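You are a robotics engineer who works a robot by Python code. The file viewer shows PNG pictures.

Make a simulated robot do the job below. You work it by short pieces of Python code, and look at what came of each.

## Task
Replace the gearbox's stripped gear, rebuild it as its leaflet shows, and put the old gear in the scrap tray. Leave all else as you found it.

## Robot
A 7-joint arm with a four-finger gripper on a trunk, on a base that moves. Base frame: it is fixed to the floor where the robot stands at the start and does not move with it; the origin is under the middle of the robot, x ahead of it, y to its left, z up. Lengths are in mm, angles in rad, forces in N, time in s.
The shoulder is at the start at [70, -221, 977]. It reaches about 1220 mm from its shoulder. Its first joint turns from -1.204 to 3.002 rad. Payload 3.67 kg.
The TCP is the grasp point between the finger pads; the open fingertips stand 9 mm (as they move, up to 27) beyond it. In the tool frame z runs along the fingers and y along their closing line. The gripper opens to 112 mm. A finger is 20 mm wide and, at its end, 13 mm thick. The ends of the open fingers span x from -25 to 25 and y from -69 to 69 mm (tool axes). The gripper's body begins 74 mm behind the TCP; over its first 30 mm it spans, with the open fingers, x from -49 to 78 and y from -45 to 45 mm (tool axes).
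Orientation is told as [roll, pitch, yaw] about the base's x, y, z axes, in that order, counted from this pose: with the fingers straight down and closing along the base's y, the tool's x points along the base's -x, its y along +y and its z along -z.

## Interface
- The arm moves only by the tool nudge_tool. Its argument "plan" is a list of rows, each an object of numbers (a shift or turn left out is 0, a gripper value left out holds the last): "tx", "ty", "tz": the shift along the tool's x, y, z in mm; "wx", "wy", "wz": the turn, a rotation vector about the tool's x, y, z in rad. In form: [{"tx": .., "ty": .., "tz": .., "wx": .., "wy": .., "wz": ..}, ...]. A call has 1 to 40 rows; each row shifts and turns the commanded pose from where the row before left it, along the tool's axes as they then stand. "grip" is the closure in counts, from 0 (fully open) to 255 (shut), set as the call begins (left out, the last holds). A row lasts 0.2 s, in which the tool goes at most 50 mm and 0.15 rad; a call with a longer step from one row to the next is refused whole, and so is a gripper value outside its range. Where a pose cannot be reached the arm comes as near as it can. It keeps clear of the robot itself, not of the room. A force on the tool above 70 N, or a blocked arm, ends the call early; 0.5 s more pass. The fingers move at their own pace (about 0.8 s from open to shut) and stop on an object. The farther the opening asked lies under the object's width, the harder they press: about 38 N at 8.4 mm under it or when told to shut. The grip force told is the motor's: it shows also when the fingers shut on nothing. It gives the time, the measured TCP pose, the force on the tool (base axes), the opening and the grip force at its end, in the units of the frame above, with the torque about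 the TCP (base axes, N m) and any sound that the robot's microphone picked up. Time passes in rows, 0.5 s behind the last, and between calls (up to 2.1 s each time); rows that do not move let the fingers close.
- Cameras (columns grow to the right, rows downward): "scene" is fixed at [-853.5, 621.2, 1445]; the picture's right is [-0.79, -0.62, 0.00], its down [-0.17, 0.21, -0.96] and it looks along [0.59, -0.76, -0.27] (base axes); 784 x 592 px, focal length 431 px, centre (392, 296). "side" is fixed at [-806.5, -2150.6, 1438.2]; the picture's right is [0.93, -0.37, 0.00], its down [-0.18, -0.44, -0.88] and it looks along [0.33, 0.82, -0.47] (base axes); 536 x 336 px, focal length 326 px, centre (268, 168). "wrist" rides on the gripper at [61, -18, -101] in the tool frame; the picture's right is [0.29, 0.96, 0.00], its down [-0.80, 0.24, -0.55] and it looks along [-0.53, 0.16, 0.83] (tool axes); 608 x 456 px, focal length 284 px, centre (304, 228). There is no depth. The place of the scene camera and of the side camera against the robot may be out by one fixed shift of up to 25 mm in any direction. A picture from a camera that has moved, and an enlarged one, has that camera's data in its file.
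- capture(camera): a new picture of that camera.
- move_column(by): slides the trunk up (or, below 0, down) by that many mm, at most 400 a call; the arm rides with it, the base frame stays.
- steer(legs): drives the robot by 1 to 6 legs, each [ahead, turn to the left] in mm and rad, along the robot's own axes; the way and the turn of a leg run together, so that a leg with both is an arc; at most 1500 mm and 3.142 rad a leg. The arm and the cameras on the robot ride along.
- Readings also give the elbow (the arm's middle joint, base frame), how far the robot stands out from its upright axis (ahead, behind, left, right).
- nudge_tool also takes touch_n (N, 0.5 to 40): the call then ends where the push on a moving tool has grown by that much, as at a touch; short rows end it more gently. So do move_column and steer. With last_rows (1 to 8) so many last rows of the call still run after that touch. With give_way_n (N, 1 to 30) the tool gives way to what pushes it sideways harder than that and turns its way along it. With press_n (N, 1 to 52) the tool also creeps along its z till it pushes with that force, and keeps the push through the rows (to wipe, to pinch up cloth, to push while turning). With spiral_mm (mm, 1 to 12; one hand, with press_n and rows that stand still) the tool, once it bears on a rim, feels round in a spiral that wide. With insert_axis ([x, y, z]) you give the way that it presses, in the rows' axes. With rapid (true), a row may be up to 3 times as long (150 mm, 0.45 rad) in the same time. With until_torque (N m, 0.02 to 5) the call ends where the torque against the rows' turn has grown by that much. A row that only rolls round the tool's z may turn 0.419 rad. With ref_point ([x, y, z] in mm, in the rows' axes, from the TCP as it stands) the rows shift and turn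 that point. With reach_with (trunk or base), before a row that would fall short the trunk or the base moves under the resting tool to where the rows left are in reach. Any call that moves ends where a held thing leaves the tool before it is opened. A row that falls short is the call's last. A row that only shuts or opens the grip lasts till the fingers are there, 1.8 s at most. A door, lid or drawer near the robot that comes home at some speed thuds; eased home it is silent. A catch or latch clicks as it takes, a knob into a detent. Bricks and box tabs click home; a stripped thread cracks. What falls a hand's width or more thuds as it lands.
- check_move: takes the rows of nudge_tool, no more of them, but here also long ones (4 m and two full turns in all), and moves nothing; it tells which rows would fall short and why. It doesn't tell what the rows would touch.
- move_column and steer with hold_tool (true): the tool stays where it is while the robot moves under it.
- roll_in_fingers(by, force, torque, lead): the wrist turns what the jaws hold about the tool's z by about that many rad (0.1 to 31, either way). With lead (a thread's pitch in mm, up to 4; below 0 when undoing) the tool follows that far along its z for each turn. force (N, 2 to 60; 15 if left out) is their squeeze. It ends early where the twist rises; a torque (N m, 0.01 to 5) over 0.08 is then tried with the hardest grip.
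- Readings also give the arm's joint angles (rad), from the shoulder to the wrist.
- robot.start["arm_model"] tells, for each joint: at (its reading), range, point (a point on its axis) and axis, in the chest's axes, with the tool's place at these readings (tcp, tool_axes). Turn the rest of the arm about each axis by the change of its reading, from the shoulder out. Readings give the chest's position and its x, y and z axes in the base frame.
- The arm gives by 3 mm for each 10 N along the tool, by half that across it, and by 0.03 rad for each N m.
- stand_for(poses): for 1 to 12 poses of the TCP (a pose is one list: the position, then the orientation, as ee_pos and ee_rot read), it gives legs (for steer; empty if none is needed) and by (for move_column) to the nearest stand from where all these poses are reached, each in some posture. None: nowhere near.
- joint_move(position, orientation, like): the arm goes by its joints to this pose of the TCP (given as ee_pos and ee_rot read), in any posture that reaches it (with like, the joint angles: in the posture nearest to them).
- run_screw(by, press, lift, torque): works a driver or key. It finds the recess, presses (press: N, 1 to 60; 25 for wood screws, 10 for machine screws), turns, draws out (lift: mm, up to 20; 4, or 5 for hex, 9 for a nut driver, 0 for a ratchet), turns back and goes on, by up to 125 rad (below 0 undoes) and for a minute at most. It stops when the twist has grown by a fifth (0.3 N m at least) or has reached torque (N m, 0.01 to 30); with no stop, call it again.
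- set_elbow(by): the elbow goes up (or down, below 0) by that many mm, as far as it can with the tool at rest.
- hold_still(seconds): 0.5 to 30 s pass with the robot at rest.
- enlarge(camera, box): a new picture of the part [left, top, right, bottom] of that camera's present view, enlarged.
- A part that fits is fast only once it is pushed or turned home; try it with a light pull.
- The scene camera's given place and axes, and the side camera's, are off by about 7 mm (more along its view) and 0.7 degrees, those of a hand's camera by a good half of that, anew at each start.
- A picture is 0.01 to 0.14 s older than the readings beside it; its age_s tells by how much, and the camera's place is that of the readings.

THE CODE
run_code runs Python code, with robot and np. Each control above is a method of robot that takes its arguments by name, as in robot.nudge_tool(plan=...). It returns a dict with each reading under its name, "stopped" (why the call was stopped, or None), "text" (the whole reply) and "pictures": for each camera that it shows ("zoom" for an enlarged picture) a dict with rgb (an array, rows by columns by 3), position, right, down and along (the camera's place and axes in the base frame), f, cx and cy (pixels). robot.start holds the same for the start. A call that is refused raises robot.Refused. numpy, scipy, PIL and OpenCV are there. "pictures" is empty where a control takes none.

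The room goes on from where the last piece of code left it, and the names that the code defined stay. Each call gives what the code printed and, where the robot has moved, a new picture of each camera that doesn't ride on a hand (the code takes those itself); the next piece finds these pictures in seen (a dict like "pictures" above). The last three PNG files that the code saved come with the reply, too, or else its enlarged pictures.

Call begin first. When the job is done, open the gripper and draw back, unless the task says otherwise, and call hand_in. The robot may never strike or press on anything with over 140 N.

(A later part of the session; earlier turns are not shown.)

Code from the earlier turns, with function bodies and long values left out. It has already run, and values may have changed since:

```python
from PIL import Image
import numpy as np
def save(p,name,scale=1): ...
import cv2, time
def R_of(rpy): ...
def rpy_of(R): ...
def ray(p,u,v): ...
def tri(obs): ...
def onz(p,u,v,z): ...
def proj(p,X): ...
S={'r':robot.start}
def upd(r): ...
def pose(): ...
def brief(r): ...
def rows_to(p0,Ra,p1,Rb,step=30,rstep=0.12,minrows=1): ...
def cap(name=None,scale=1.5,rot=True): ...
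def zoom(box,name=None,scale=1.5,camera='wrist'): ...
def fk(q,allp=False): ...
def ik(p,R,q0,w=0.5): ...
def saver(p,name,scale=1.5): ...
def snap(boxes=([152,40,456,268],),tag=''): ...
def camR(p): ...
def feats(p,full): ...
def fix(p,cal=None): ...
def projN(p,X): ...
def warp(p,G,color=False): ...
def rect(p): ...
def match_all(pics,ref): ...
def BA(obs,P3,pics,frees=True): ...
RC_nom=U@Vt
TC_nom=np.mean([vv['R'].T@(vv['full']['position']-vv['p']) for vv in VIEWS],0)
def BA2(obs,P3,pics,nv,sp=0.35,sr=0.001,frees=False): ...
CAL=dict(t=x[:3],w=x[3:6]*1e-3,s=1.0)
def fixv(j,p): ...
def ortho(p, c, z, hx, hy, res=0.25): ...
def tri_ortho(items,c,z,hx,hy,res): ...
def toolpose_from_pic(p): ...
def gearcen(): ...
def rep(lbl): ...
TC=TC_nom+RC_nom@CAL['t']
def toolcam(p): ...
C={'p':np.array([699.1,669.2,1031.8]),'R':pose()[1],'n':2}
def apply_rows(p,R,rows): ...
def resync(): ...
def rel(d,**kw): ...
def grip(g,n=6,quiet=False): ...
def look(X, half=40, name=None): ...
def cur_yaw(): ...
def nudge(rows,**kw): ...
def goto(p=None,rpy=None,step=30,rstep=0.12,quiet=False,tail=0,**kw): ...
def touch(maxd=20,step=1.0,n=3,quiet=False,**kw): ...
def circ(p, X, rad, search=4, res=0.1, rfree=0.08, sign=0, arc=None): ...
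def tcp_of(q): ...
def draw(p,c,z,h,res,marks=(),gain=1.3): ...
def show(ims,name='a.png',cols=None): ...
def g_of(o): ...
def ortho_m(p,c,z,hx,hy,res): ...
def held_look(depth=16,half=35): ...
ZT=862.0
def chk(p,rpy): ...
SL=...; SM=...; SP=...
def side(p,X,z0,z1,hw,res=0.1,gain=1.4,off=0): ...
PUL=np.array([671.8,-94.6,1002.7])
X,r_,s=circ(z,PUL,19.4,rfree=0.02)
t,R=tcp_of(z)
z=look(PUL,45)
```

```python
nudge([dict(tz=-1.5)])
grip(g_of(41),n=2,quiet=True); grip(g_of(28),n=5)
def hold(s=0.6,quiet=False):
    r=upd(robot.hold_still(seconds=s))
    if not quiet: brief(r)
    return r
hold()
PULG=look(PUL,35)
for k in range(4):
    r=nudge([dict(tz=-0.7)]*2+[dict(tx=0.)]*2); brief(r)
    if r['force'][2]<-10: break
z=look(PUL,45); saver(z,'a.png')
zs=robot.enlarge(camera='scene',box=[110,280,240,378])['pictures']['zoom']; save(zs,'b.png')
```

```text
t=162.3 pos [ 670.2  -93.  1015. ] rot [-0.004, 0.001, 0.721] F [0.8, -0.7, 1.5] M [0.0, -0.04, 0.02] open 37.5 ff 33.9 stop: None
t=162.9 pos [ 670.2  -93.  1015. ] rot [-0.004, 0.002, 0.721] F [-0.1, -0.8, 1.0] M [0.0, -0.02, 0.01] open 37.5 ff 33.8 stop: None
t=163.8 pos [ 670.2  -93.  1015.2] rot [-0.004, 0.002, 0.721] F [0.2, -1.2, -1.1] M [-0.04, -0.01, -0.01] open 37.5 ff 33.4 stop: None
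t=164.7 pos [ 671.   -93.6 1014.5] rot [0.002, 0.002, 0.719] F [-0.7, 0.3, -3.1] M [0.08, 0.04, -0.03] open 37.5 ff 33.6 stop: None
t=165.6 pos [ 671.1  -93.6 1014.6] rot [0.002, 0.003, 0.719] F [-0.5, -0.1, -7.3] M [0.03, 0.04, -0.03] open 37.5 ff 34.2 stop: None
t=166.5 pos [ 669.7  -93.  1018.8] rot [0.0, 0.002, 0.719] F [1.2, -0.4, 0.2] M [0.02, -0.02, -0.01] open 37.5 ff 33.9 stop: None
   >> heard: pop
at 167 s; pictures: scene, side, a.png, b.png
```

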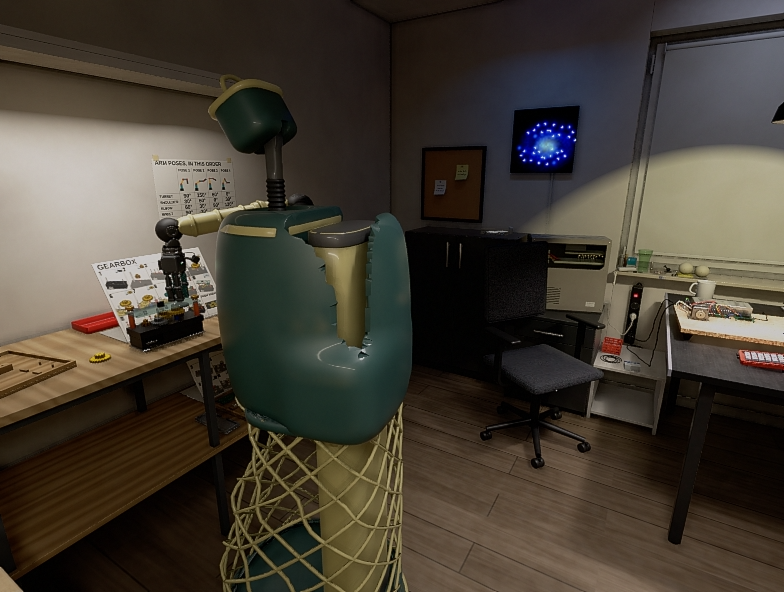

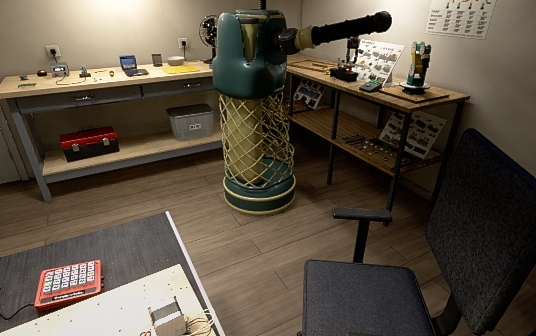

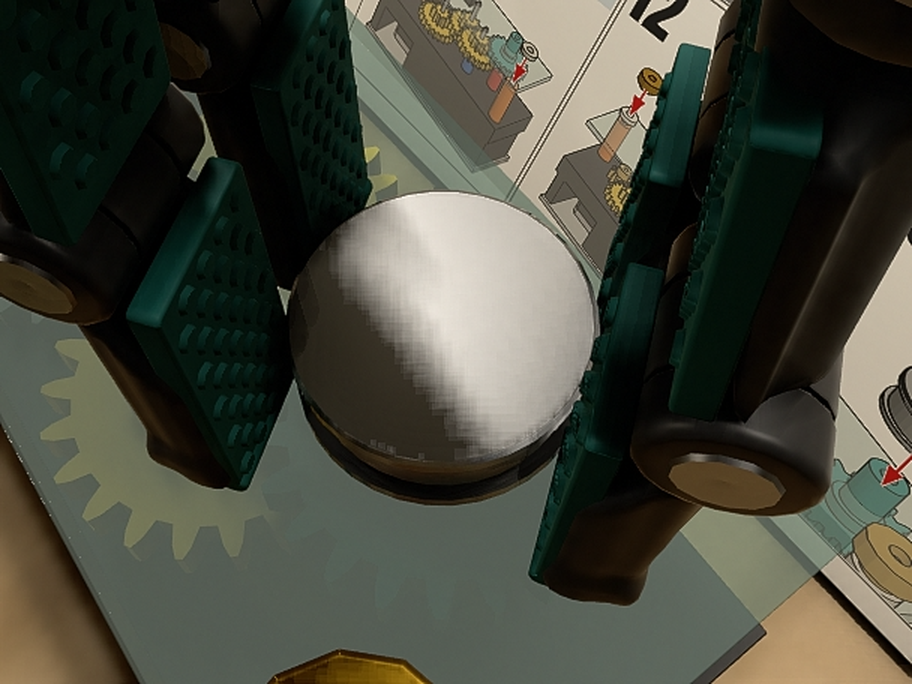

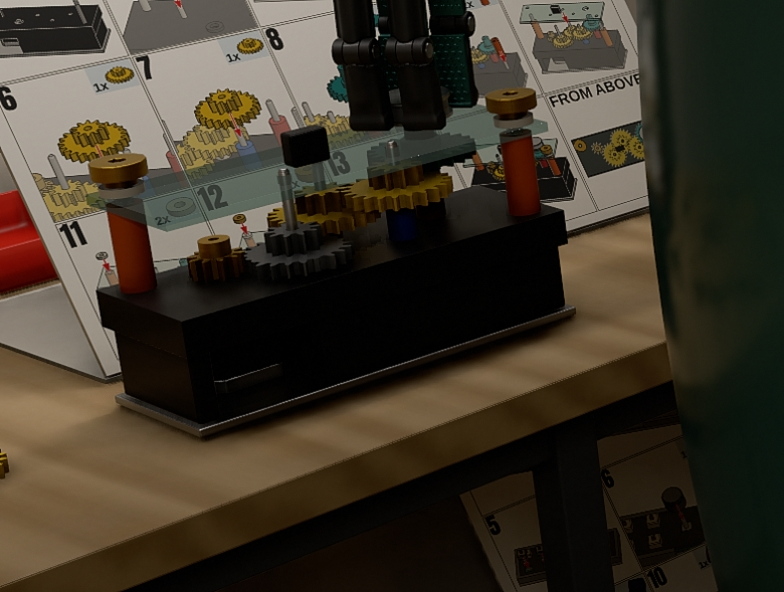

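```python
def tcirc(z,depth,rad,search=3,**kw):
    # circle in the tool plane tz=depth -> tool coords
    q=toolcam(z)
    Fm=np.diag([-1.,1,-1])   # tool->pseudo world
    q2=dict(q); 
    for k in('position','right','down','along'): q2[k]=Fm@q[k]
    X,r_,s=circ(q2,np.array([0,0,-depth]),rad,search=search,**kw)
    return Fm@X,r_,s,q2
print(tcirc(PULG,11.3,19.4,rfree=0.02)[:3])
r=nudge([dict(tz=-1.5)]*10,touch_n=6); brief(r)
rel([0,0,50],step=15)
z=held_look(11,35); PUL_T=tcirc(z,11.3,19.4,rfree=0.02)[:3]; print(PUL_T)
goto([740,150,1090],0.12,quiet=True)
if chk([860,210,900],0.12):
    goto([860,210,1090],0.12,quiet=True); goto([860,210,898],0.12,step=20); r=touch(20); print(r['elbow'])
```

```text
(array([-0.09,  0.49, 11.3 ]), np.float64(19.38227785285165), np.float64(10.331866103964025))
t=169.0 pos [ 671.6  -95.5 1033.7] rot [0.0, 0.0, 0.719] F [0.0, 0.0, -0.2] M [-0.01, 0.03, 0.02] open 37.5 ff 34.1 stop: None
t=170.3 pos [ 670.6  -93.5 1084.8] rot [0.0, 0.002, 0.719] F [0.5, 0.2, 0.0] M [0.01, -0.02, 0.01] open 37.5 ff 34.1 stop: None
(array([-0.06,  0.45, 11.3 ]), np.float64(19.412220834919644), np.float64(11.76859209659757))
every row is in reach
t=176.6 pos [859.  211.9 897.6] rot [0.003, -0.001, 0.116] F [-0.2, -0.1, -0.6] M [0.0, -0.02, 0.02] open 37.5 ff 33.3 stop: None
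t=179.6 pos [859.6 211.3 886.8] rot [0.001, -0.001, 0.116] F [0.8, -0.2, 1.8] M [-0.04, -0.07, 0.01] open 37.5 ff 33.8 stop: stopped in row 13: the force on the tool changed by as much as was asked; the commanded pose now lies on the row's line, as far along as the tool got
[622.3, -188.3, 1237.9]
at 180 s; pictures: scene, side, 270_zoom.png
```

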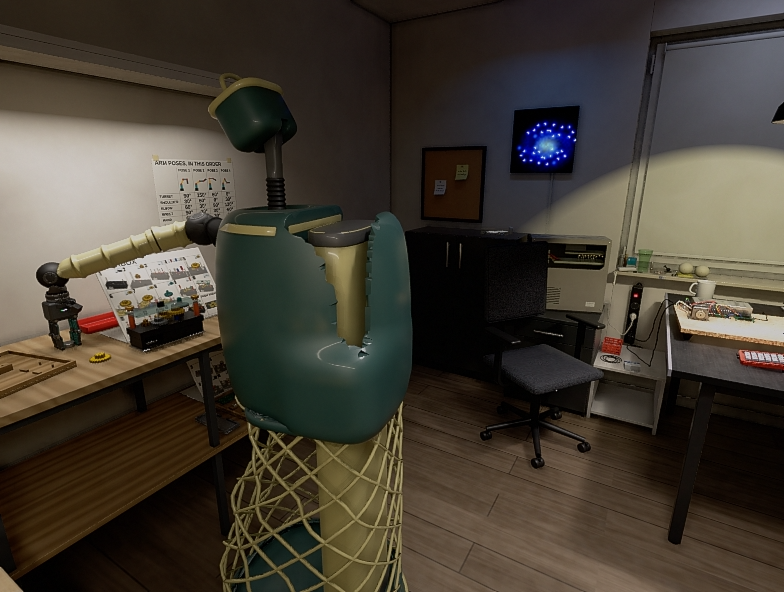

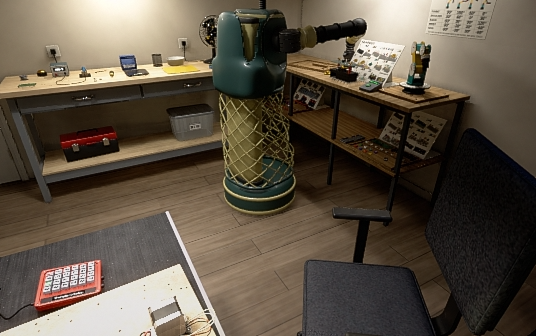

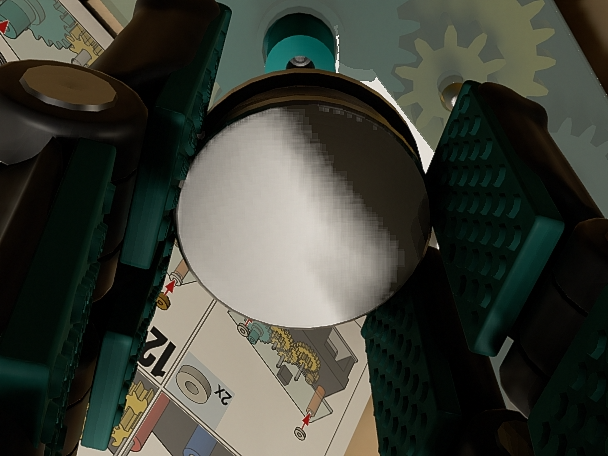

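```python
TC=TC+np.array([0,-0.4,0]); CAL['t']=RC_nom.T@(TC-TC_nom)
grip(g_of(52),n=3)
rel([0,0,35],step=10,quiet=True)
X0=np.array([859.6,211.3,ZT+14.2]); z=look(X0,35); PULP,r_,s=circ(z,X0,19.4,rfree=0.02); print(PULP,r_,s)
im0=draw(z,X0,X0[2],35,0.1,[(PULP,r_)],1.0)
rel([0,0,160],quiet=True)
NL=np.array([674.2,71.3,1005.5]); NR=np.array([634.7,-133.1,1005.5])
goto([NL[0],NL[1],1080],0.12); grip(g_of(50),n=2,quiet=True)
goto([NL[0],NL[1],1045],0.12,step=12,tail=1)
z=look(NL,25); X,r_,s=circ(z,NL,4.3,rfree=0.15); t,R=tcp_of(z); print(X,r_,s,'off',X-t,'cmd',C['p']); print(S['r']['joint angles'])
show([im0,draw(z,NL,NL[2],17.5,0.05,[(X,r_)],1.0)]); NLZ=z
```

```text
t=180.6 pos [859.9 211.1 886.4] rot [0.001, -0.001, 0.116] F [1.2, 0.1, 0.4] M [0.0, -0.01, -0.01] open 51.8 ff 0.1 stop: None
[859.07 210.65 876.2 ] 19.761702289482827 10.616091171149474
t=185.6 pos [ 675.3   70.2 1082.2] rot [0.003, -0.002, 0.125] F [0.4, 0.1, 0.2] M [-0.03, 0.0, -0.01] open 51.8 ff 0.1 stop: None
t=187.3 pos [ 675.4   70.4 1045.3] rot [0.001, 0.0, 0.125] F [0.4, -0.1, -0.2] M [0.0, 0.0, -0.02] open 50.3 ff 0.0 stop: None
[ 674.24   70.76 1005.5 ] 4.367829428013495 11.012297554399806 off [ -0.23  -0.25 -40.36] cmd [ 674.44   71.12 1045.06]
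[2.044, 0.716, 1.127, 1.88, -1.267, -1.356, 1.311]
at 187 s; pictures: scene, side, a.png
```

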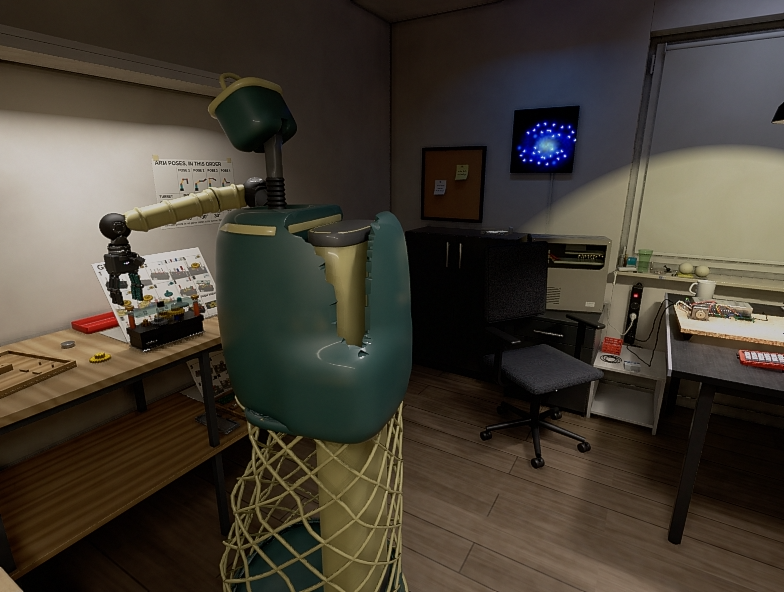

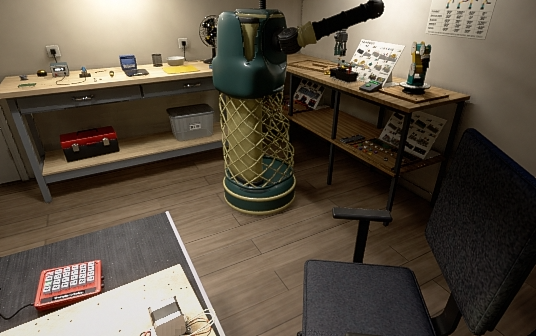

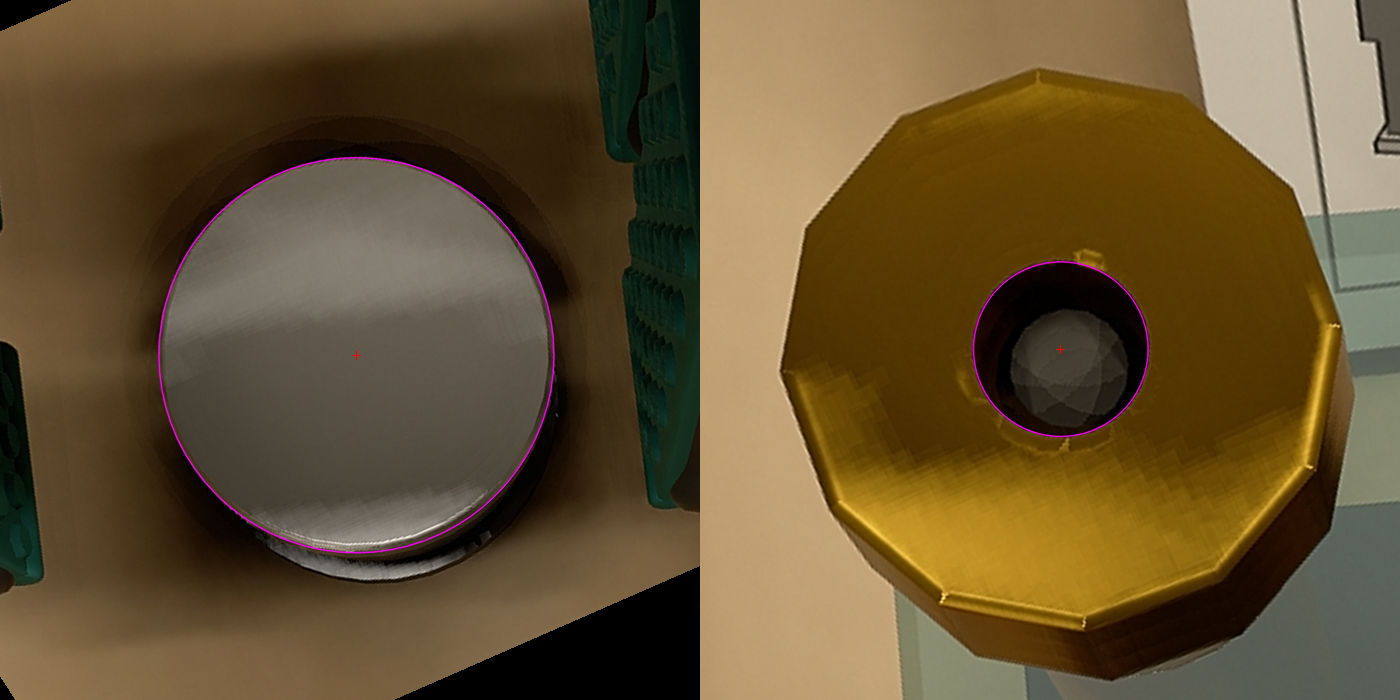

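```python
def servo(X0,rad,half=25,tol=0.35,n=3,rfree=0.05,aim=(0,0),**kw):
    for i in range(n):
        z=look(X0,half); X,r_,s=circ(z,X0,rad,rfree=rfree,**kw); t,R=tcp_of(z)
        d=(X-t)[:2]-np.array(aim); print('  servo X',X,'r %.2f s %.1f'%(r_,s),'d',d)
        if np.linalg.norm(d)<tol or i==n-1: break
        rel([d[0],d[1],0],quiet=True,tail=1)
    return z,X,r_
goto([NL[0],NL[1]-0.4,1040],-0.965,quiet=True); grip(g_of(38),n=2,quiet=True)
goto([C['p'][0],C['p'][1],1021.5],-0.965,step=4,touch_n=4)
z,X,r_=servo(NL,4.37)
grip(g_of(29),n=2,quiet=True); grip(255,n=4); hold()
for k in range(6):
    r=nudge([dict(wz=-0.04,tz=-0.008)]*2+[dict(tx=0.)]*2); brief(r)
z=look(NL,40); saver(z,'a.png')
```

```text
t=191.9 pos [ 673.9   69.7 1021.4] rot [0.0, 0.004, -0.968] F [-0.1, 0.6, -0.4] M [-0.02, -0.02, 0.03] open 38.3 ff 0.1 stop: None
  servo X [ 674.96   70.61 1005.5 ] r 4.29 s 13.3 d [0.35 0.27]
  servo X [ 675.77   70.18 1005.5 ] r 4.31 s 12.9 d [ 0.25 -1.33]
  servo X [ 673.83   70.75 1005.5 ] r 4.30 s 12.1 d [-0.14  0.62]
t=194.9 pos [ 675.1   70.3 1021.8] rot [0.0, -0.002, -0.963] F [-0.9, 1.9, 0.4] M [0.03, 0.0, 0.1] open 24.8 ff 37.7 stop: None
t=195.5 pos [ 675.1   70.3 1021.8] rot [0.002, -0.002, -0.963] F [-1.6, 2.4, 0.4] M [-0.01, -0.01, 0.09] open 24.8 ff 38.1 stop: None
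t=196.4 pos [ 674.9   70.5 1021.8] rot [0.0, 0.0, -0.888] F [-0.6, 1.4, 1.3] M [-0.01, -0.01, -0.08] open 24.4 ff 37.5 stop: None
t=197.3 pos [ 674.9   70.4 1021.8] rot [0.001, 0.004, -0.806] F [-1.4, 2.1, 0.5] M [-0.01, 0.06, -0.12] open 24.4 ff 37.8 stop: None
t=198.2 pos [ 674.9   70.4 1021.8] rot [0.002, 0.003, -0.725] F [1.7, 3.6, -0.2] M [0.0, 0.05, -0.09] open 23.8 ff 37.9 stop: None
t=199.1 pos [ 674.9   70.5 1021.8] rot [0.0, 0.003, -0.647] F [-1.2, 1.3, 0.9] M [0.01, 0.04, -0.13] open 23.8 ff 37.3 stop: None
t=200.1 pos [ 674.9   70.5 1021.8] rot [0.004, 0.003, -0.568] F [-2.2, 2.8, 0.5] M [-0.03, 0.0, -0.09] open 23.8 ff 38.0 stop: None
t=200.9 pos [ 675.    70.5 1021.8] rot [0.001, 0.003, -0.485] F [-0.6, 1.4, 0.7] M [0.01, -0.01, -0.08] open 23.8 ff 38.2 stop: None
at 201 s; pictures: scene, side, a.png
```

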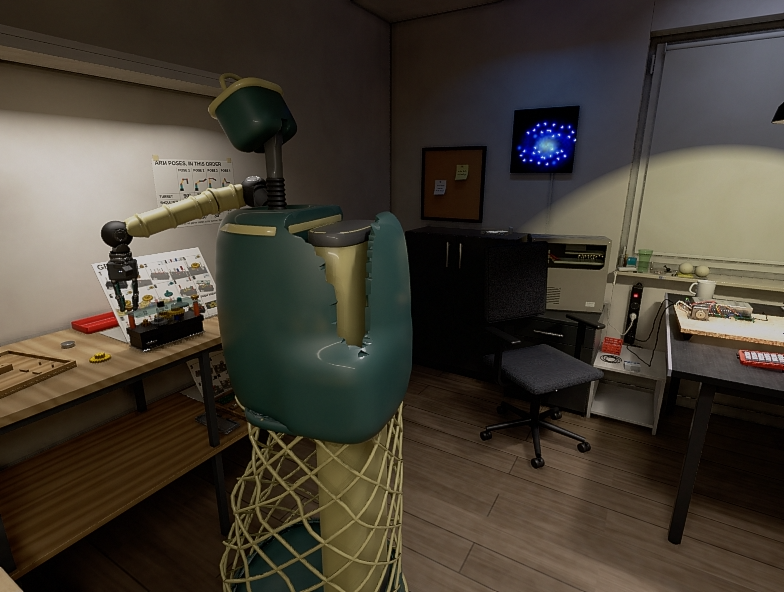

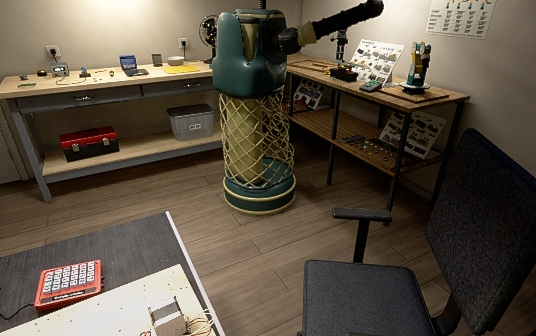

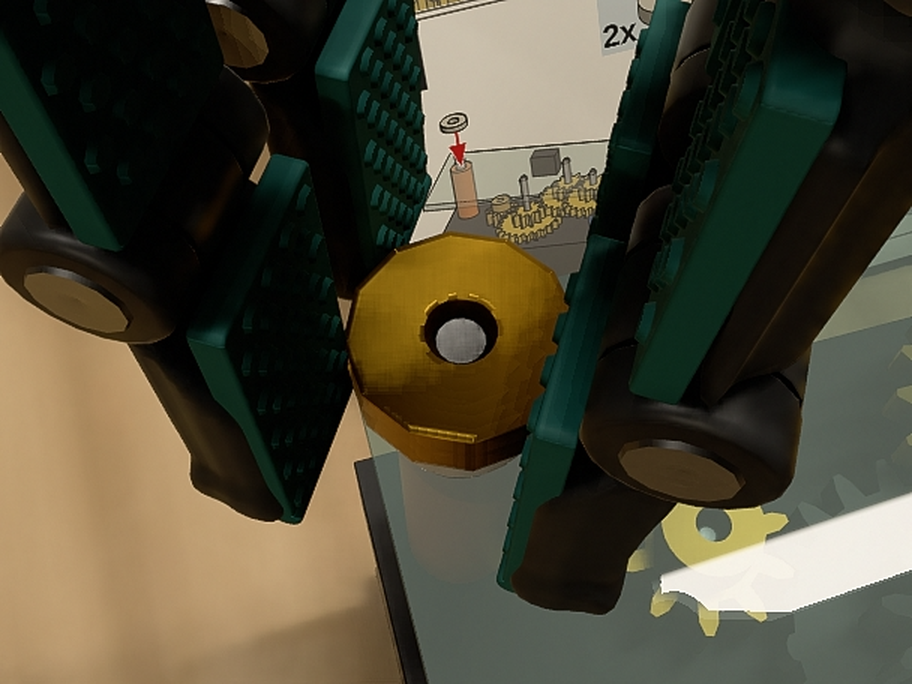

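```python
def nutview(depth=16):
    z=held_look(depth,22); X,r_,s,q2=tcirc(z,depth,4.32,rfree=0.05)
    Xw=np.diag([-1.,1,-1])@X
    X2,r2,s2=circ(q2,Xw+[-1.5,-0.5,0],2.85,search=1.6,rfree=0.06,sign=-1)
    print('  hole',X,'r %.2f'%r_,'stud offs',X2-Xw,'r %.2f s %.1f'%(r2,s2))
    return draw(q2,(0,0),-depth,17.5,0.07,[(Xw,r_),(X2,r2)],1.2)
ims=[nutview()]
for k in range(4):
    r=nudge([dict(wz=-0.145,tz=-0.145*1.25/6.283)]*8+[dict(tx=0.)]*3); brief(r)
    if k%2: ims.append(nutview())
print(r['joint angles'])
show(ims)
```

```text
hole [-0.33  0.09 16.  ] r 4.32 stud offs [-1.28 -0.38  0.  ] r 2.94 s 16.7
t=203.2 pos [ 675.1   70.6 1022. ] rot [0.003, 0.003, 0.681] F [-2.4, 4.5, 0.5] M [-0.06, -0.03, -0.03] open 23.8 ff 37.6 stop: None
t=205.5 pos [ 675.1   70.6 1022.2] rot [-0.001, 0.001, 1.838] F [0.5, 4.5, 0.3] M [-0.02, 0.02, -0.06] open 23.8 ff 37.7 stop: None
  hole [-0.4   0.06 16.  ] r 4.44 stud offs [-1.54 -0.44  0.  ] r 2.95 s 18.5
t=207.8 pos [ 674.5   69.8 1022.2] rot [0.0, 0.001, 2.996] F [-0.4, 4.5, 0.7] M [-0.01, 0.01, 0.01] open 23.8 ff 37.9 stop: None
t=210.1 pos [ 674.5   69.8 1022.5] rot [0.001, 0.001, -2.121] F [0.8, 4.0, -0.4] M [0.02, 0.04, -0.03] open 23.8 ff 37.7 stop: None
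  hole [-0.31  0.03 16.  ] r 4.35 stud offs [-1.96 -1.11  0.  ] r 2.78 s 1.5
[1.822, 0.764, 1.367, 1.887, -1.41, -1.489, -2.681]
at 210 s; pictures: scene, side, a.png
```

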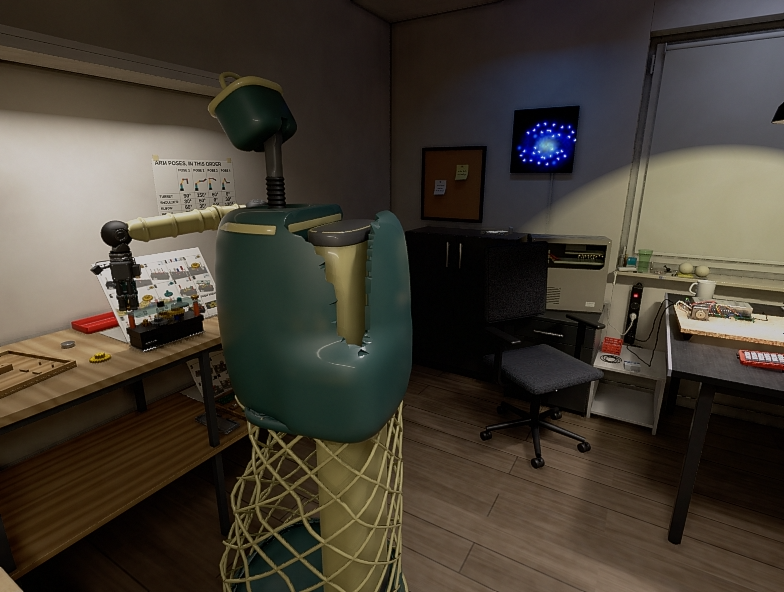

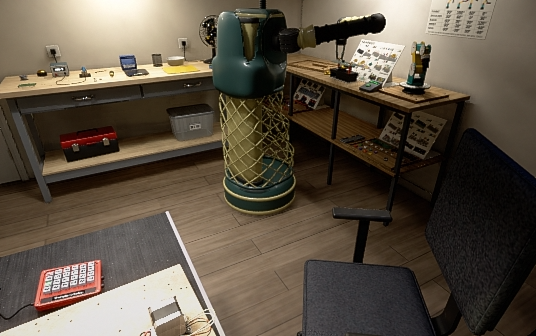

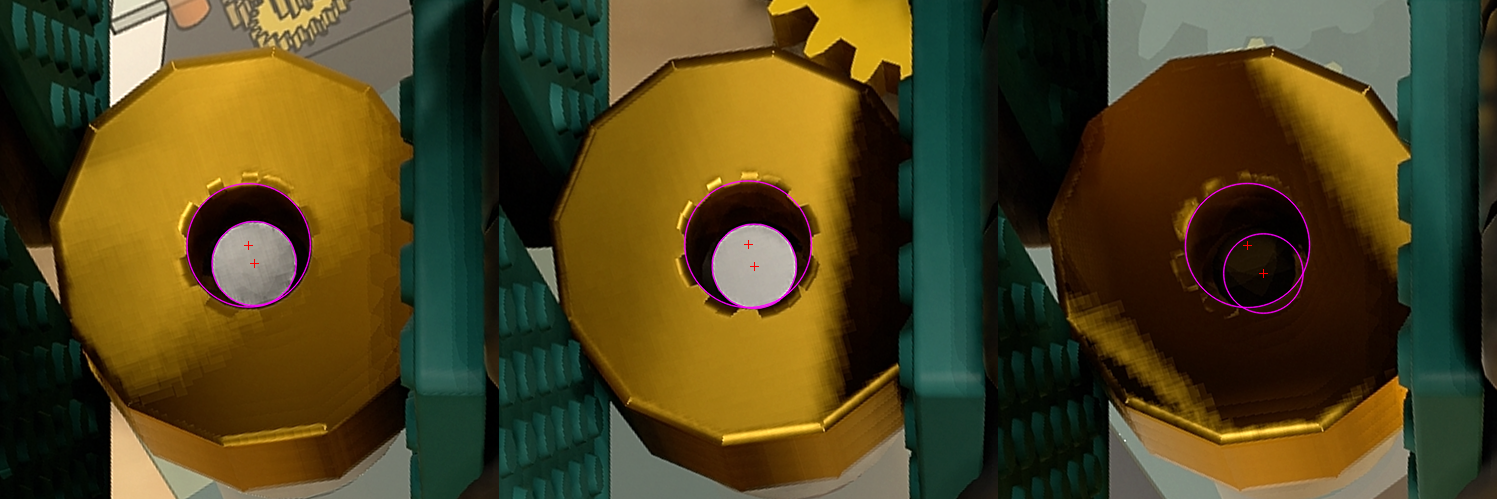

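```python
PITCH=1.25; STROKE=10*np.pi/6
def recenter(k=0.15):
    r=hold(0.5,True); F=np.array(r['force']); d=np.array([F[0],F[1],0])*k; d[2]=F[2]*0.3
    if np.linalg.norm(d)>0.25: rel(d,quiet=True)
    return F
def turn(a,per=0.3,lead=PITCH,**kw):
    # a>0: CCW from above (undo)
    n=int(np.ceil(abs(a)/per)); da=a/n
    if per>0.15 and lead:  # pure roll rows may be long; the lift goes in small rows between
        rows=[]
        for i in range(n):
            rows.append(dict(wz=-da))
            if i%3==2 or i==n-1: rows.append(dict(tz=-da*lead/(2*np.pi)*(i%3+1)))
    else: rows=[dict(wz=-da,tz=-da*lead/(2*np.pi))]*n
    while rows:
        r=nudge(rows[:40],**kw); rows=rows[40:]
        if r['stopped']: break
    return r
def pulltest(d=1.5):
    F0=hold(0.5,True)['force'][2]
    nudge([dict(tz=-d/2)]*2); F1=hold(0.6,True)['force'][2]
    return F0,F1
def undo_strokes(n,y0):
    for i in range(n):
        F0,F1=pulltest()
        print('  pull',F0,F1,'z %.1f'%C['p'][2],'turned %.1f'%TURNED['v'])
        if F1-F0>-1.3 and F1>-1.8: print('  seems free'); return True
        nudge([dict(tz=1.5)]); 
        grip(g_of(36),n=2,quiet=True)
        turn(y0-cur_yaw(),0.4,0)
        grip(g_of(29),n=1,quiet=True); grip(255,n=3,quiet=True)
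        F=recenter()
        r=turn(STROKE); TURNED['v']+=STROKE; brief(r)
        if r['stopped']: return None
        recenter()
    return False
TURNED={'v':5.12}
print(recenter(),cur_yaw())
Y0=cur_yaw()-STROKE
undo_strokes(4,Y0)
```

```text
[0.9 4.1 0.5] 4.1553913448360635
  pull 0.1 -1.7 z 1024.2 turned 5.1
t=225.4 pos [ 675.5   70.7 1022.2] rot [-0.002, 0.001, -2.121] F [4.1, 0.2, -0.5] M [0.01, 0.0, -0.05] open 24.4 ff 38.1 stop: None
  pull -0.9 -3.9 z 1024.2 turned 10.4
t=239.9 pos [ 676.8   70.1 1024.5] rot [0.002, 0.002, -2.122] F [3.1, -0.8, -0.8] M [0.0, 0.01, -0.04] open 26.2 ff 37.8 stop: None
  pull 0.6 -2.8 z 1025.0 turned 15.6
t=254.1 pos [ 675.7   69.8 1026.7] rot [0.001, 0.001, -2.121] F [-0.2, -2.7, 0.1] M [-0.05, -0.04, -0.01] open 24.0 ff 37.9 stop: None
  pull 0.5 -4.9 z 1027.5 turned 20.8
t=268.7 pos [ 676.    69.8 1028.1] rot [0.0, -0.007, -2.121] F [-0.1, 1.9, 0.0] M [0.05, 0.02, 0.0] open 24.0 ff 37.9 stop: None
at 270 s; pictures: scene, side
```

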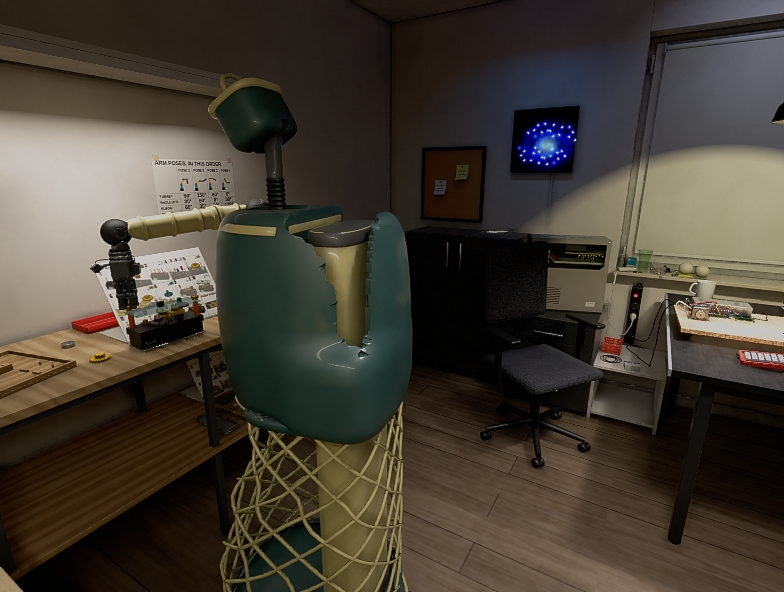

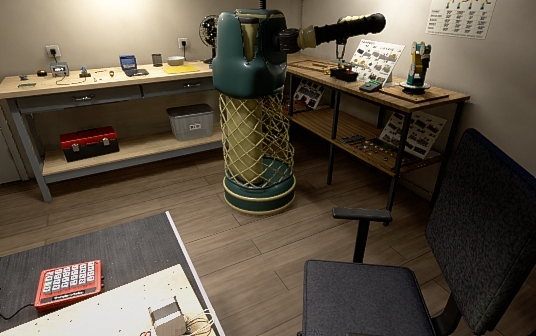

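```python
def scene(name='b.png',box=(110,280,240,378)):
    p=robot.enlarge(camera='scene',box=list(box))['pictures']['zoom']; save(p,name,1.3); return p
def undo_strokes(n,y0):
    for i in range(n):
        F0,F1=pulltest(2.0)
        print('  pull',F0,F1,'z %.1f'%C['p'][2],'turned %.1f'%TURNED['v'])
        if F1>-1.8:
            F0,F1=pulltest(1.0); print('  again',F1)
            if F1>-1.8: print('  seems free'); return True
            nudge([dict(tz=1.0)])
        nudge([dict(tz=2.0)]); 
        grip(g_of(36),n=2,quiet=True)
        turn(y0-cur_yaw(),0.4,0)
        grip(g_of(29),n=1,quiet=True); grip(255,n=3,quiet=True)
        F=recenter()
        r=turn(STROKE); TURNED['v']+=STROKE; brief(r)
        if r['stopped']: return None
        recenter()
    return False
print(undo_strokes(3,Y0))
scene(); show([nutview()])
```

```text
pull -0.2 -0.4 z 1029.1 turned 26.1
  again -0.4
  seems free
True
  hole [-0.26 -0.16 16.  ] r 4.46 stud offs [ 0.13 -1.48  0.  ] r 2.88 s 1.2
at 273 s; pictures: scene, side, b.png, a.png
```

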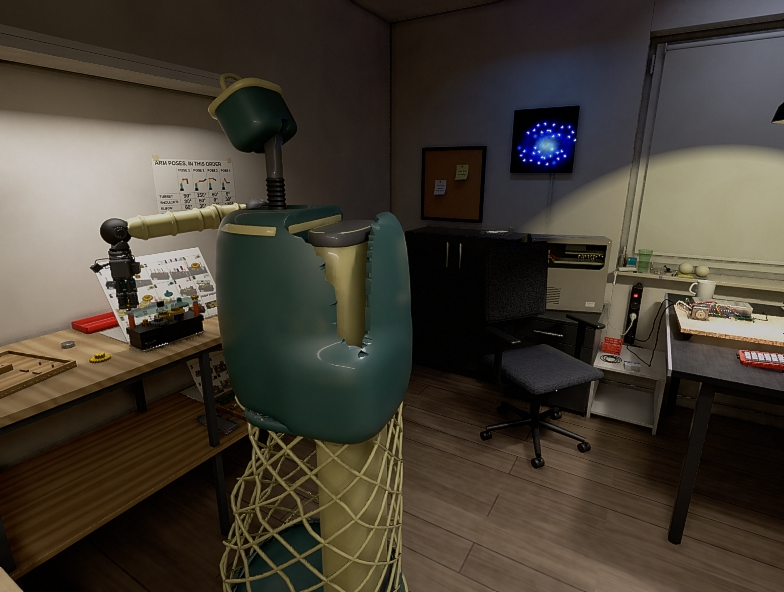

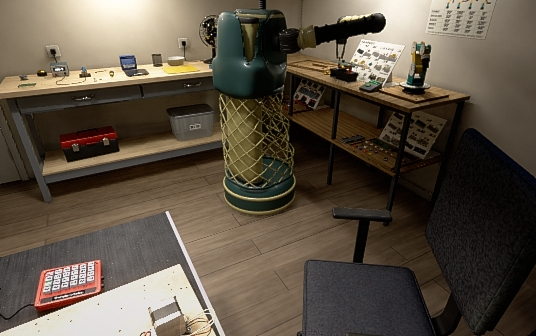

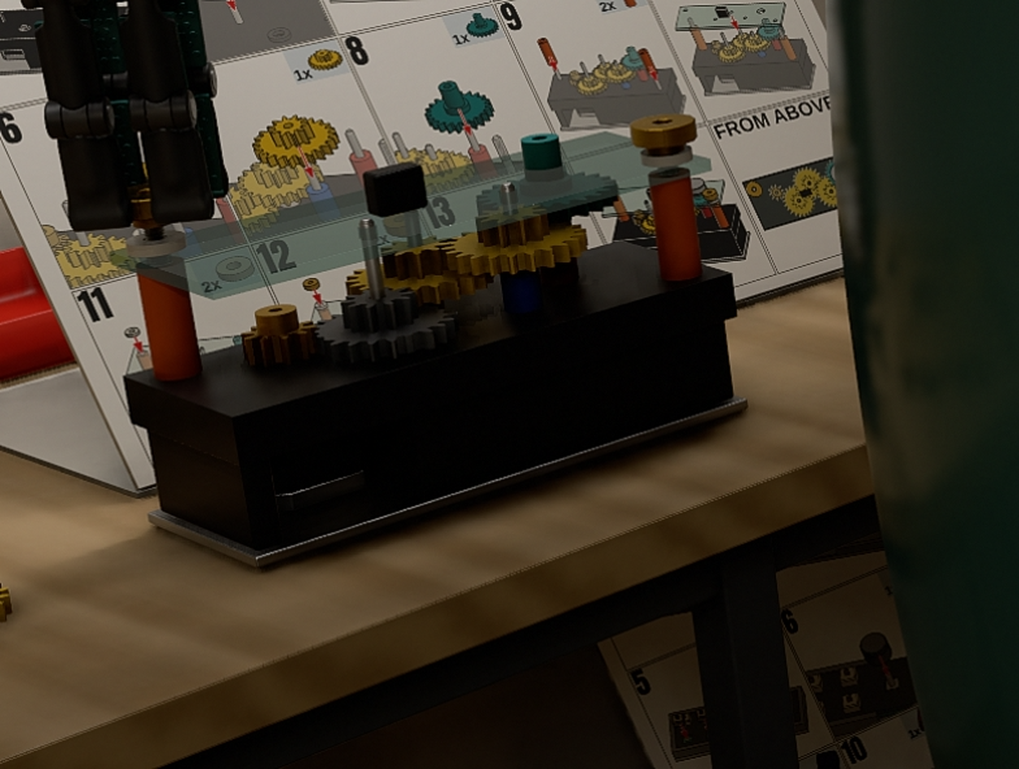

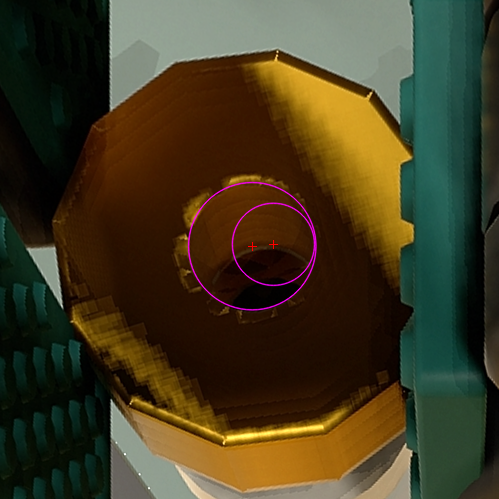

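```python
r=nudge([dict(tz=-1.5)]*8,touch_n=4); brief(r)
if not r['stopped']:
    rel([0,0,35],step=12,quiet=True)
    goto([720,140,1085],0.12,rstep=0.14)
    show([nutview()])
    goto([790,178,1060],0.12,quiet=True); goto([790,178,902],0.12,step=20); r=touch(20)
```

```text
t=275.2 pos [ 675.3   69.4 1041.8] rot [-0.003, -0.003, -2.124] F [0.9, 0.2, -0.3] M [0.0, 0.02, -0.01] open 24.0 ff 38.3 stop: None
t=282.7 pos [ 720.5  139.6 1085.7] rot [0.001, 0.002, 0.116] F [-0.3, -0.8, -1.0] M [0.0, 0.03, 0.02] open 24.0 ff 37.3 stop: None
  hole [-0.07 -0.03 16.  ] r 4.41 stud offs [-2.01 -0.78  0.  ] r 2.42 s 4.6
t=287.2 pos [789.3 176.9 903.3] rot [-0.001, 0.001, 0.118] F [-0.1, -0.4, -1.0] M [-0.01, 0.04, -0.03] open 24.0 ff 37.9 stop: None
t=290.6 pos [790.3 178.3 892. ] rot [-0.001, 0.001, 0.118] F [-1.6, 0.3, 0.7] M [0.01, -0.01, 0.0] open 24.0 ff 38.0 stop: stopped in row 14: the force on the tool changed by as much as was asked; the commanded pose now lies on the row's line, as far along as the tool got
at 291 s; pictures: scene, side, a.png
```

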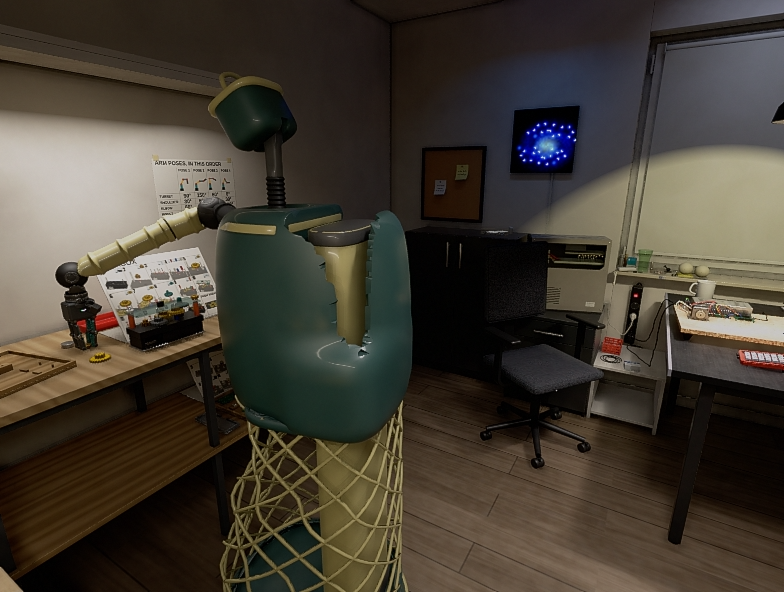

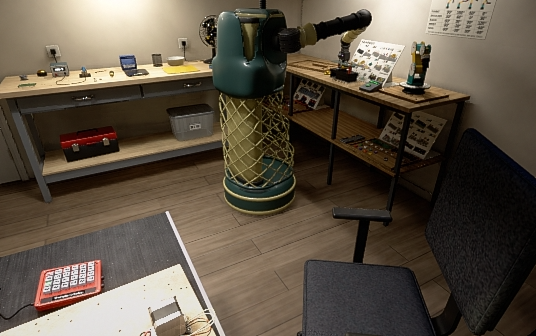

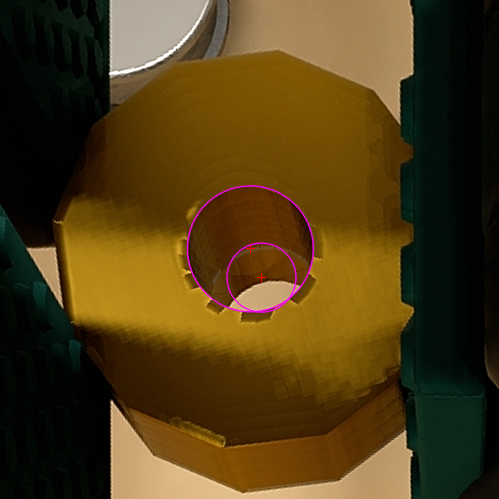

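```python
def release_and_note(o,ztop,rad,half=22,rfree=0.05,up=32):
    grip(g_of(o),n=3,quiet=True)
    X0=np.array([C['p'][0],C['p'][1],ztop])
    rel([0,0,up],step=8,quiet=True,tail=1)
    z=look(X0,half); X,r_,s=circ(z,X0,rad,rfree=rfree); print('placed at',X,r_,s)
    return X,draw(z,X0,ztop,half,half/250.,[(X,r_)],1.0)
NLP,im0=release_and_note(40,ZT+14,4.35)
goto([C['p'][0],C['p'][1],1080],quiet=True)
goto([NR[0],NR[1],1080],0.12); goto([NR[0],NR[1],1045],0.12,step=12,tail=1)
z,X,r_=servo(NR,4.35,n=1); print(S['r']['joint angles'],S['r']['text'].split('joints allow')[1][:60] if 'joints allow' in S['r']['text'] else '')
show([im0,draw(z,NR,NR[2],17.5,0.07,[(X,r_)],1.0)])
```

```text
placed at [790.17 177.72 876.  ] 4.335585208426185 11.35806827161715
t=297.2 pos [ 631.4 -132.9 1080.2] rot [0.003, -0.009, 0.118] F [0.1, 0.7, 0.1] M [0.01, 0.0, 0.02] open 40.3 ff 0.0 stop: None
t=298.3 pos [ 634.3 -132.3 1044.3] rot [-0.001, -0.007, 0.12] F [0.0, -0.2, 0.4] M [0.0, -0.01, -0.02] open 40.3 ff 0.0 stop: None
  servo X [ 635.18 -133.47 1005.5 ] r 4.39 s 11.3 d [1.02 0.  ]
[2.276, 1.112, 0.915, 2.152, -1.335, -1.408, 1.187]  a turn about the tool's z of: [3.491, -4.189]
trunk travel 
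Traceback (most recent call last):
  File "code40", line 12, in <module>
    show([im0,draw(z,NR,NR[2],17.5,0.07,[(X,r_)],1.0)])
    ~~~~^^^^^^^^^^^^^^^^^^^^^^^^^^^^^^^^^^^^^^^^^^^^^^^
  File "code21", line 38, in show
    Image.fromarray(np.vstack([np.hstack(ims[i:i+cols]) for i in range(0,len(ims),cols)])).save(name)
                               ~~~~~~~~~^^^^^^^^^^^^^^^
ValueError: all the input array dimensions except for the concatenation axis must match exactly, but along dimension 0, the array at index 0 has size 500 and the array at index 1 has size 499
at 298 s; pictures: scene, side, 399_zoom.png, 404_zoom.png
```

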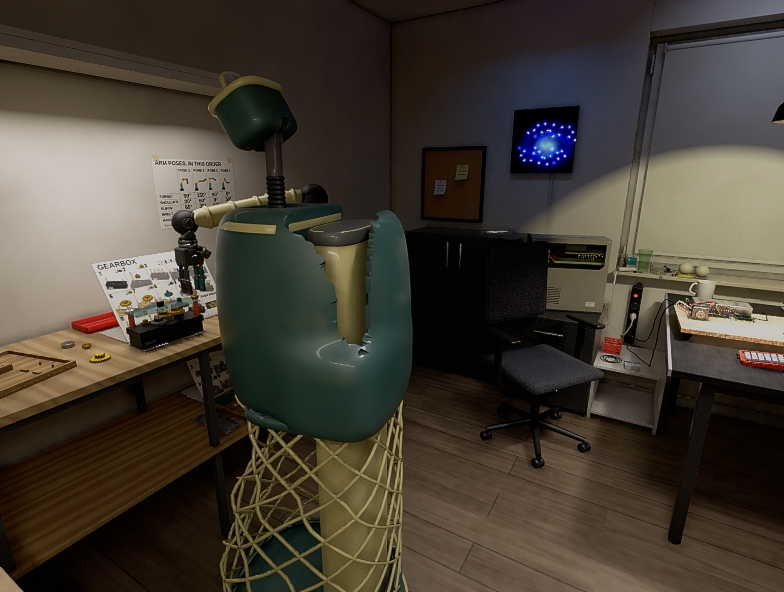

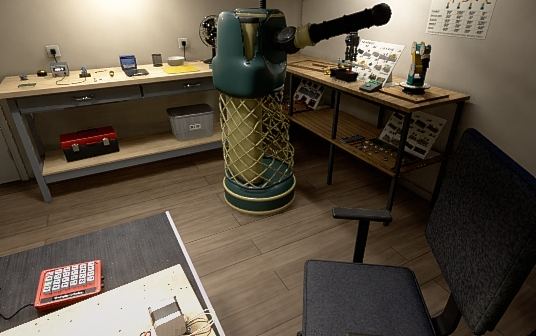

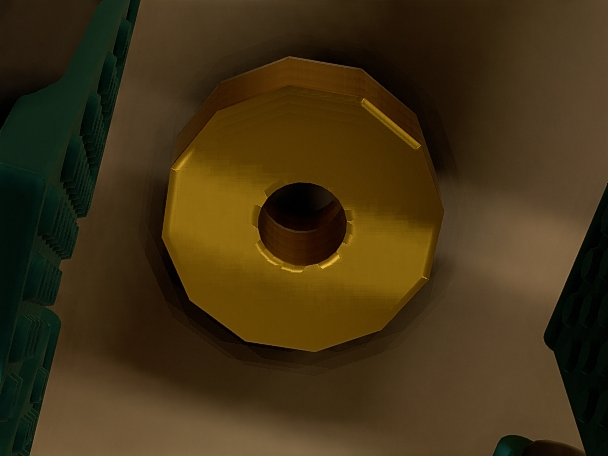

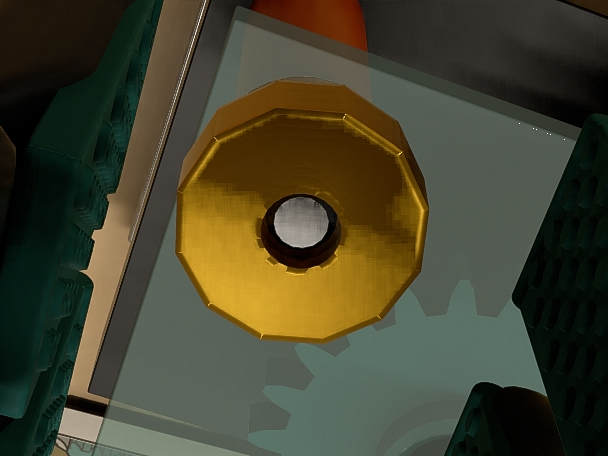

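```python
def show(ims,name='a.png',cols=None):
    cols=cols or len(ims); H=max(i.shape[0] for i in ims);W=max(i.shape[1] for i in ims)
    ims=[np.pad(i,((0,H-i.shape[0]),(0,W-i.shape[1]),(0,0))) for i in ims]
    while len(ims)%cols: ims.append(ims[0]*0)
    Image.fromarray(np.vstack([np.hstack(ims[i:i+cols]) for i in range(0,len(ims),cols)])).save(name)
Y0=-1.15
goto([635.2,-133.4,1040],Y0,quiet=True); grip(g_of(36),n=2,quiet=True)
goto([C['p'][0],C['p'][1],1021.5],Y0,step=4,touch_n=4)
z,X,r_=servo(NR,4.35,tol=0.6,n=2)
grip(g_of(29),n=2,quiet=True); grip(255,n=4); print(recenter())
for k in range(3):
    r=nudge([dict(wz=-0.04,tz=-0.008)]*2+[dict(tx=0.)]*2); brief(r)
r=turn(STROKE-0.24); brief(r); print(r['joint angles']); TURNED['v']=STROKE; recenter()
print(undo_strokes(6,Y0))
scene()
```

```text
t=302.9 pos [ 635.3 -134.9 1020.8] rot [-0.001, 0.0, -1.149] F [0.4, -1.3, 0.2] M [0.0, 0.02, -0.01] open 35.9 ff 0.2 stop: None
  servo X [ 635.06 -133.16 1005.5 ] r 4.27 s 11.9 d [-0.77  1.23]
  servo X [ 634.86 -133.73 1005.5 ] r 4.32 s 12.4 d [ 0.55 -0.12]
t=305.5 pos [ 634.  -133.9 1021.7] rot [-0.001, 0.0, -1.151] F [0.8, -0.4, 1.6] M [0.02, -0.03, -0.06] open 25.1 ff 37.9 stop: None
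[ 0.8 -0.8  0. ]
t=306.9 pos [ 634.  -133.8 1021.7] rot [0.001, 0.0, -1.071] F [1.6, -1.0, 1.4] M [-0.02, 0.03, -0.07] open 25.1 ff 37.7 stop: None
t=307.8 pos [ 634.  -133.8 1021.7] rot [0.0, 0.001, -0.989] F [1.4, 0.0, 1.5] M [-0.05, 0.0, -0.1] open 25.1 ff 38.0 stop: None
t=308.7 pos [ 634.  -133.8 1021.7] rot [0.0, 0.0, -0.915] F [2.2, -1.0, 1.6] M [-0.03, -0.06, -0.06] open 25.1 ff 38.0 stop: None
t=313.5 pos [ 634.4 -132.5 1022.6] rot [0.002, 0.001, -2.196] F [-0.9, 2.6, -2.4] M [-0.04, 0.0, -0.07] open 25.0 ff 37.7 stop: None
[2.115, 1.15, 1.059, 2.157, -1.398, -1.449, -2.765]
  pull 1.2 -4.0 z 1024.0 turned 5.2
t=328.6 pos [ 635.2 -132.1 1021.8] rot [0.001, 0.002, -2.193] F [2.8, 0.4, -0.5] M [0.13, 0.09, -0.05] open 24.3 ff 37.8 stop: None
  pull 0.0 -4.0 z 1024.3 turned 10.5
t=343.0 pos [ 633.5 -133.7 1023.2] rot [-0.003, 0.002, -2.187] F [-1.2, -3.4, 0.1] M [-0.02, -0.05, -0.02] open 23.5 ff 37.8 stop: None
  pull -1.5 -5.5 z 1025.0 turned 15.7
t=357.3 pos [ 634.  -133.5 1024.3] rot [-0.004, -0.001, -2.193] F [2.0, 0.0, 1.2] M [0.0, -0.05, -0.04] open 24.5 ff 37.8 stop: None
  pull -1.7 -7.2 z 1027.2 turned 20.9
t=371.6 pos [ 634.2 -132.3 1026.5] rot [-0.002, 0.001, -2.191] F [-1.0, -0.3, 1.2] M [0.01, 0.03, 0.01] open 24.6 ff 38.1 stop: None
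  pull -1.1 0.0 z 1028.5 turned 26.2
  again -1.9
t=388.6 pos [ 633.1 -133.3 1029.4] rot [0.0, 0.0, -2.191] F [-0.1, 0.1, 0.8] M [0.0, 0.02, -0.03] open 23.5 ff 37.9 stop: None
  pull 0.0 -0.7 z 1029.9 turned 31.4
  again -0.4
  seems free
True
at 392 s; pictures: scene, side, b.png
```

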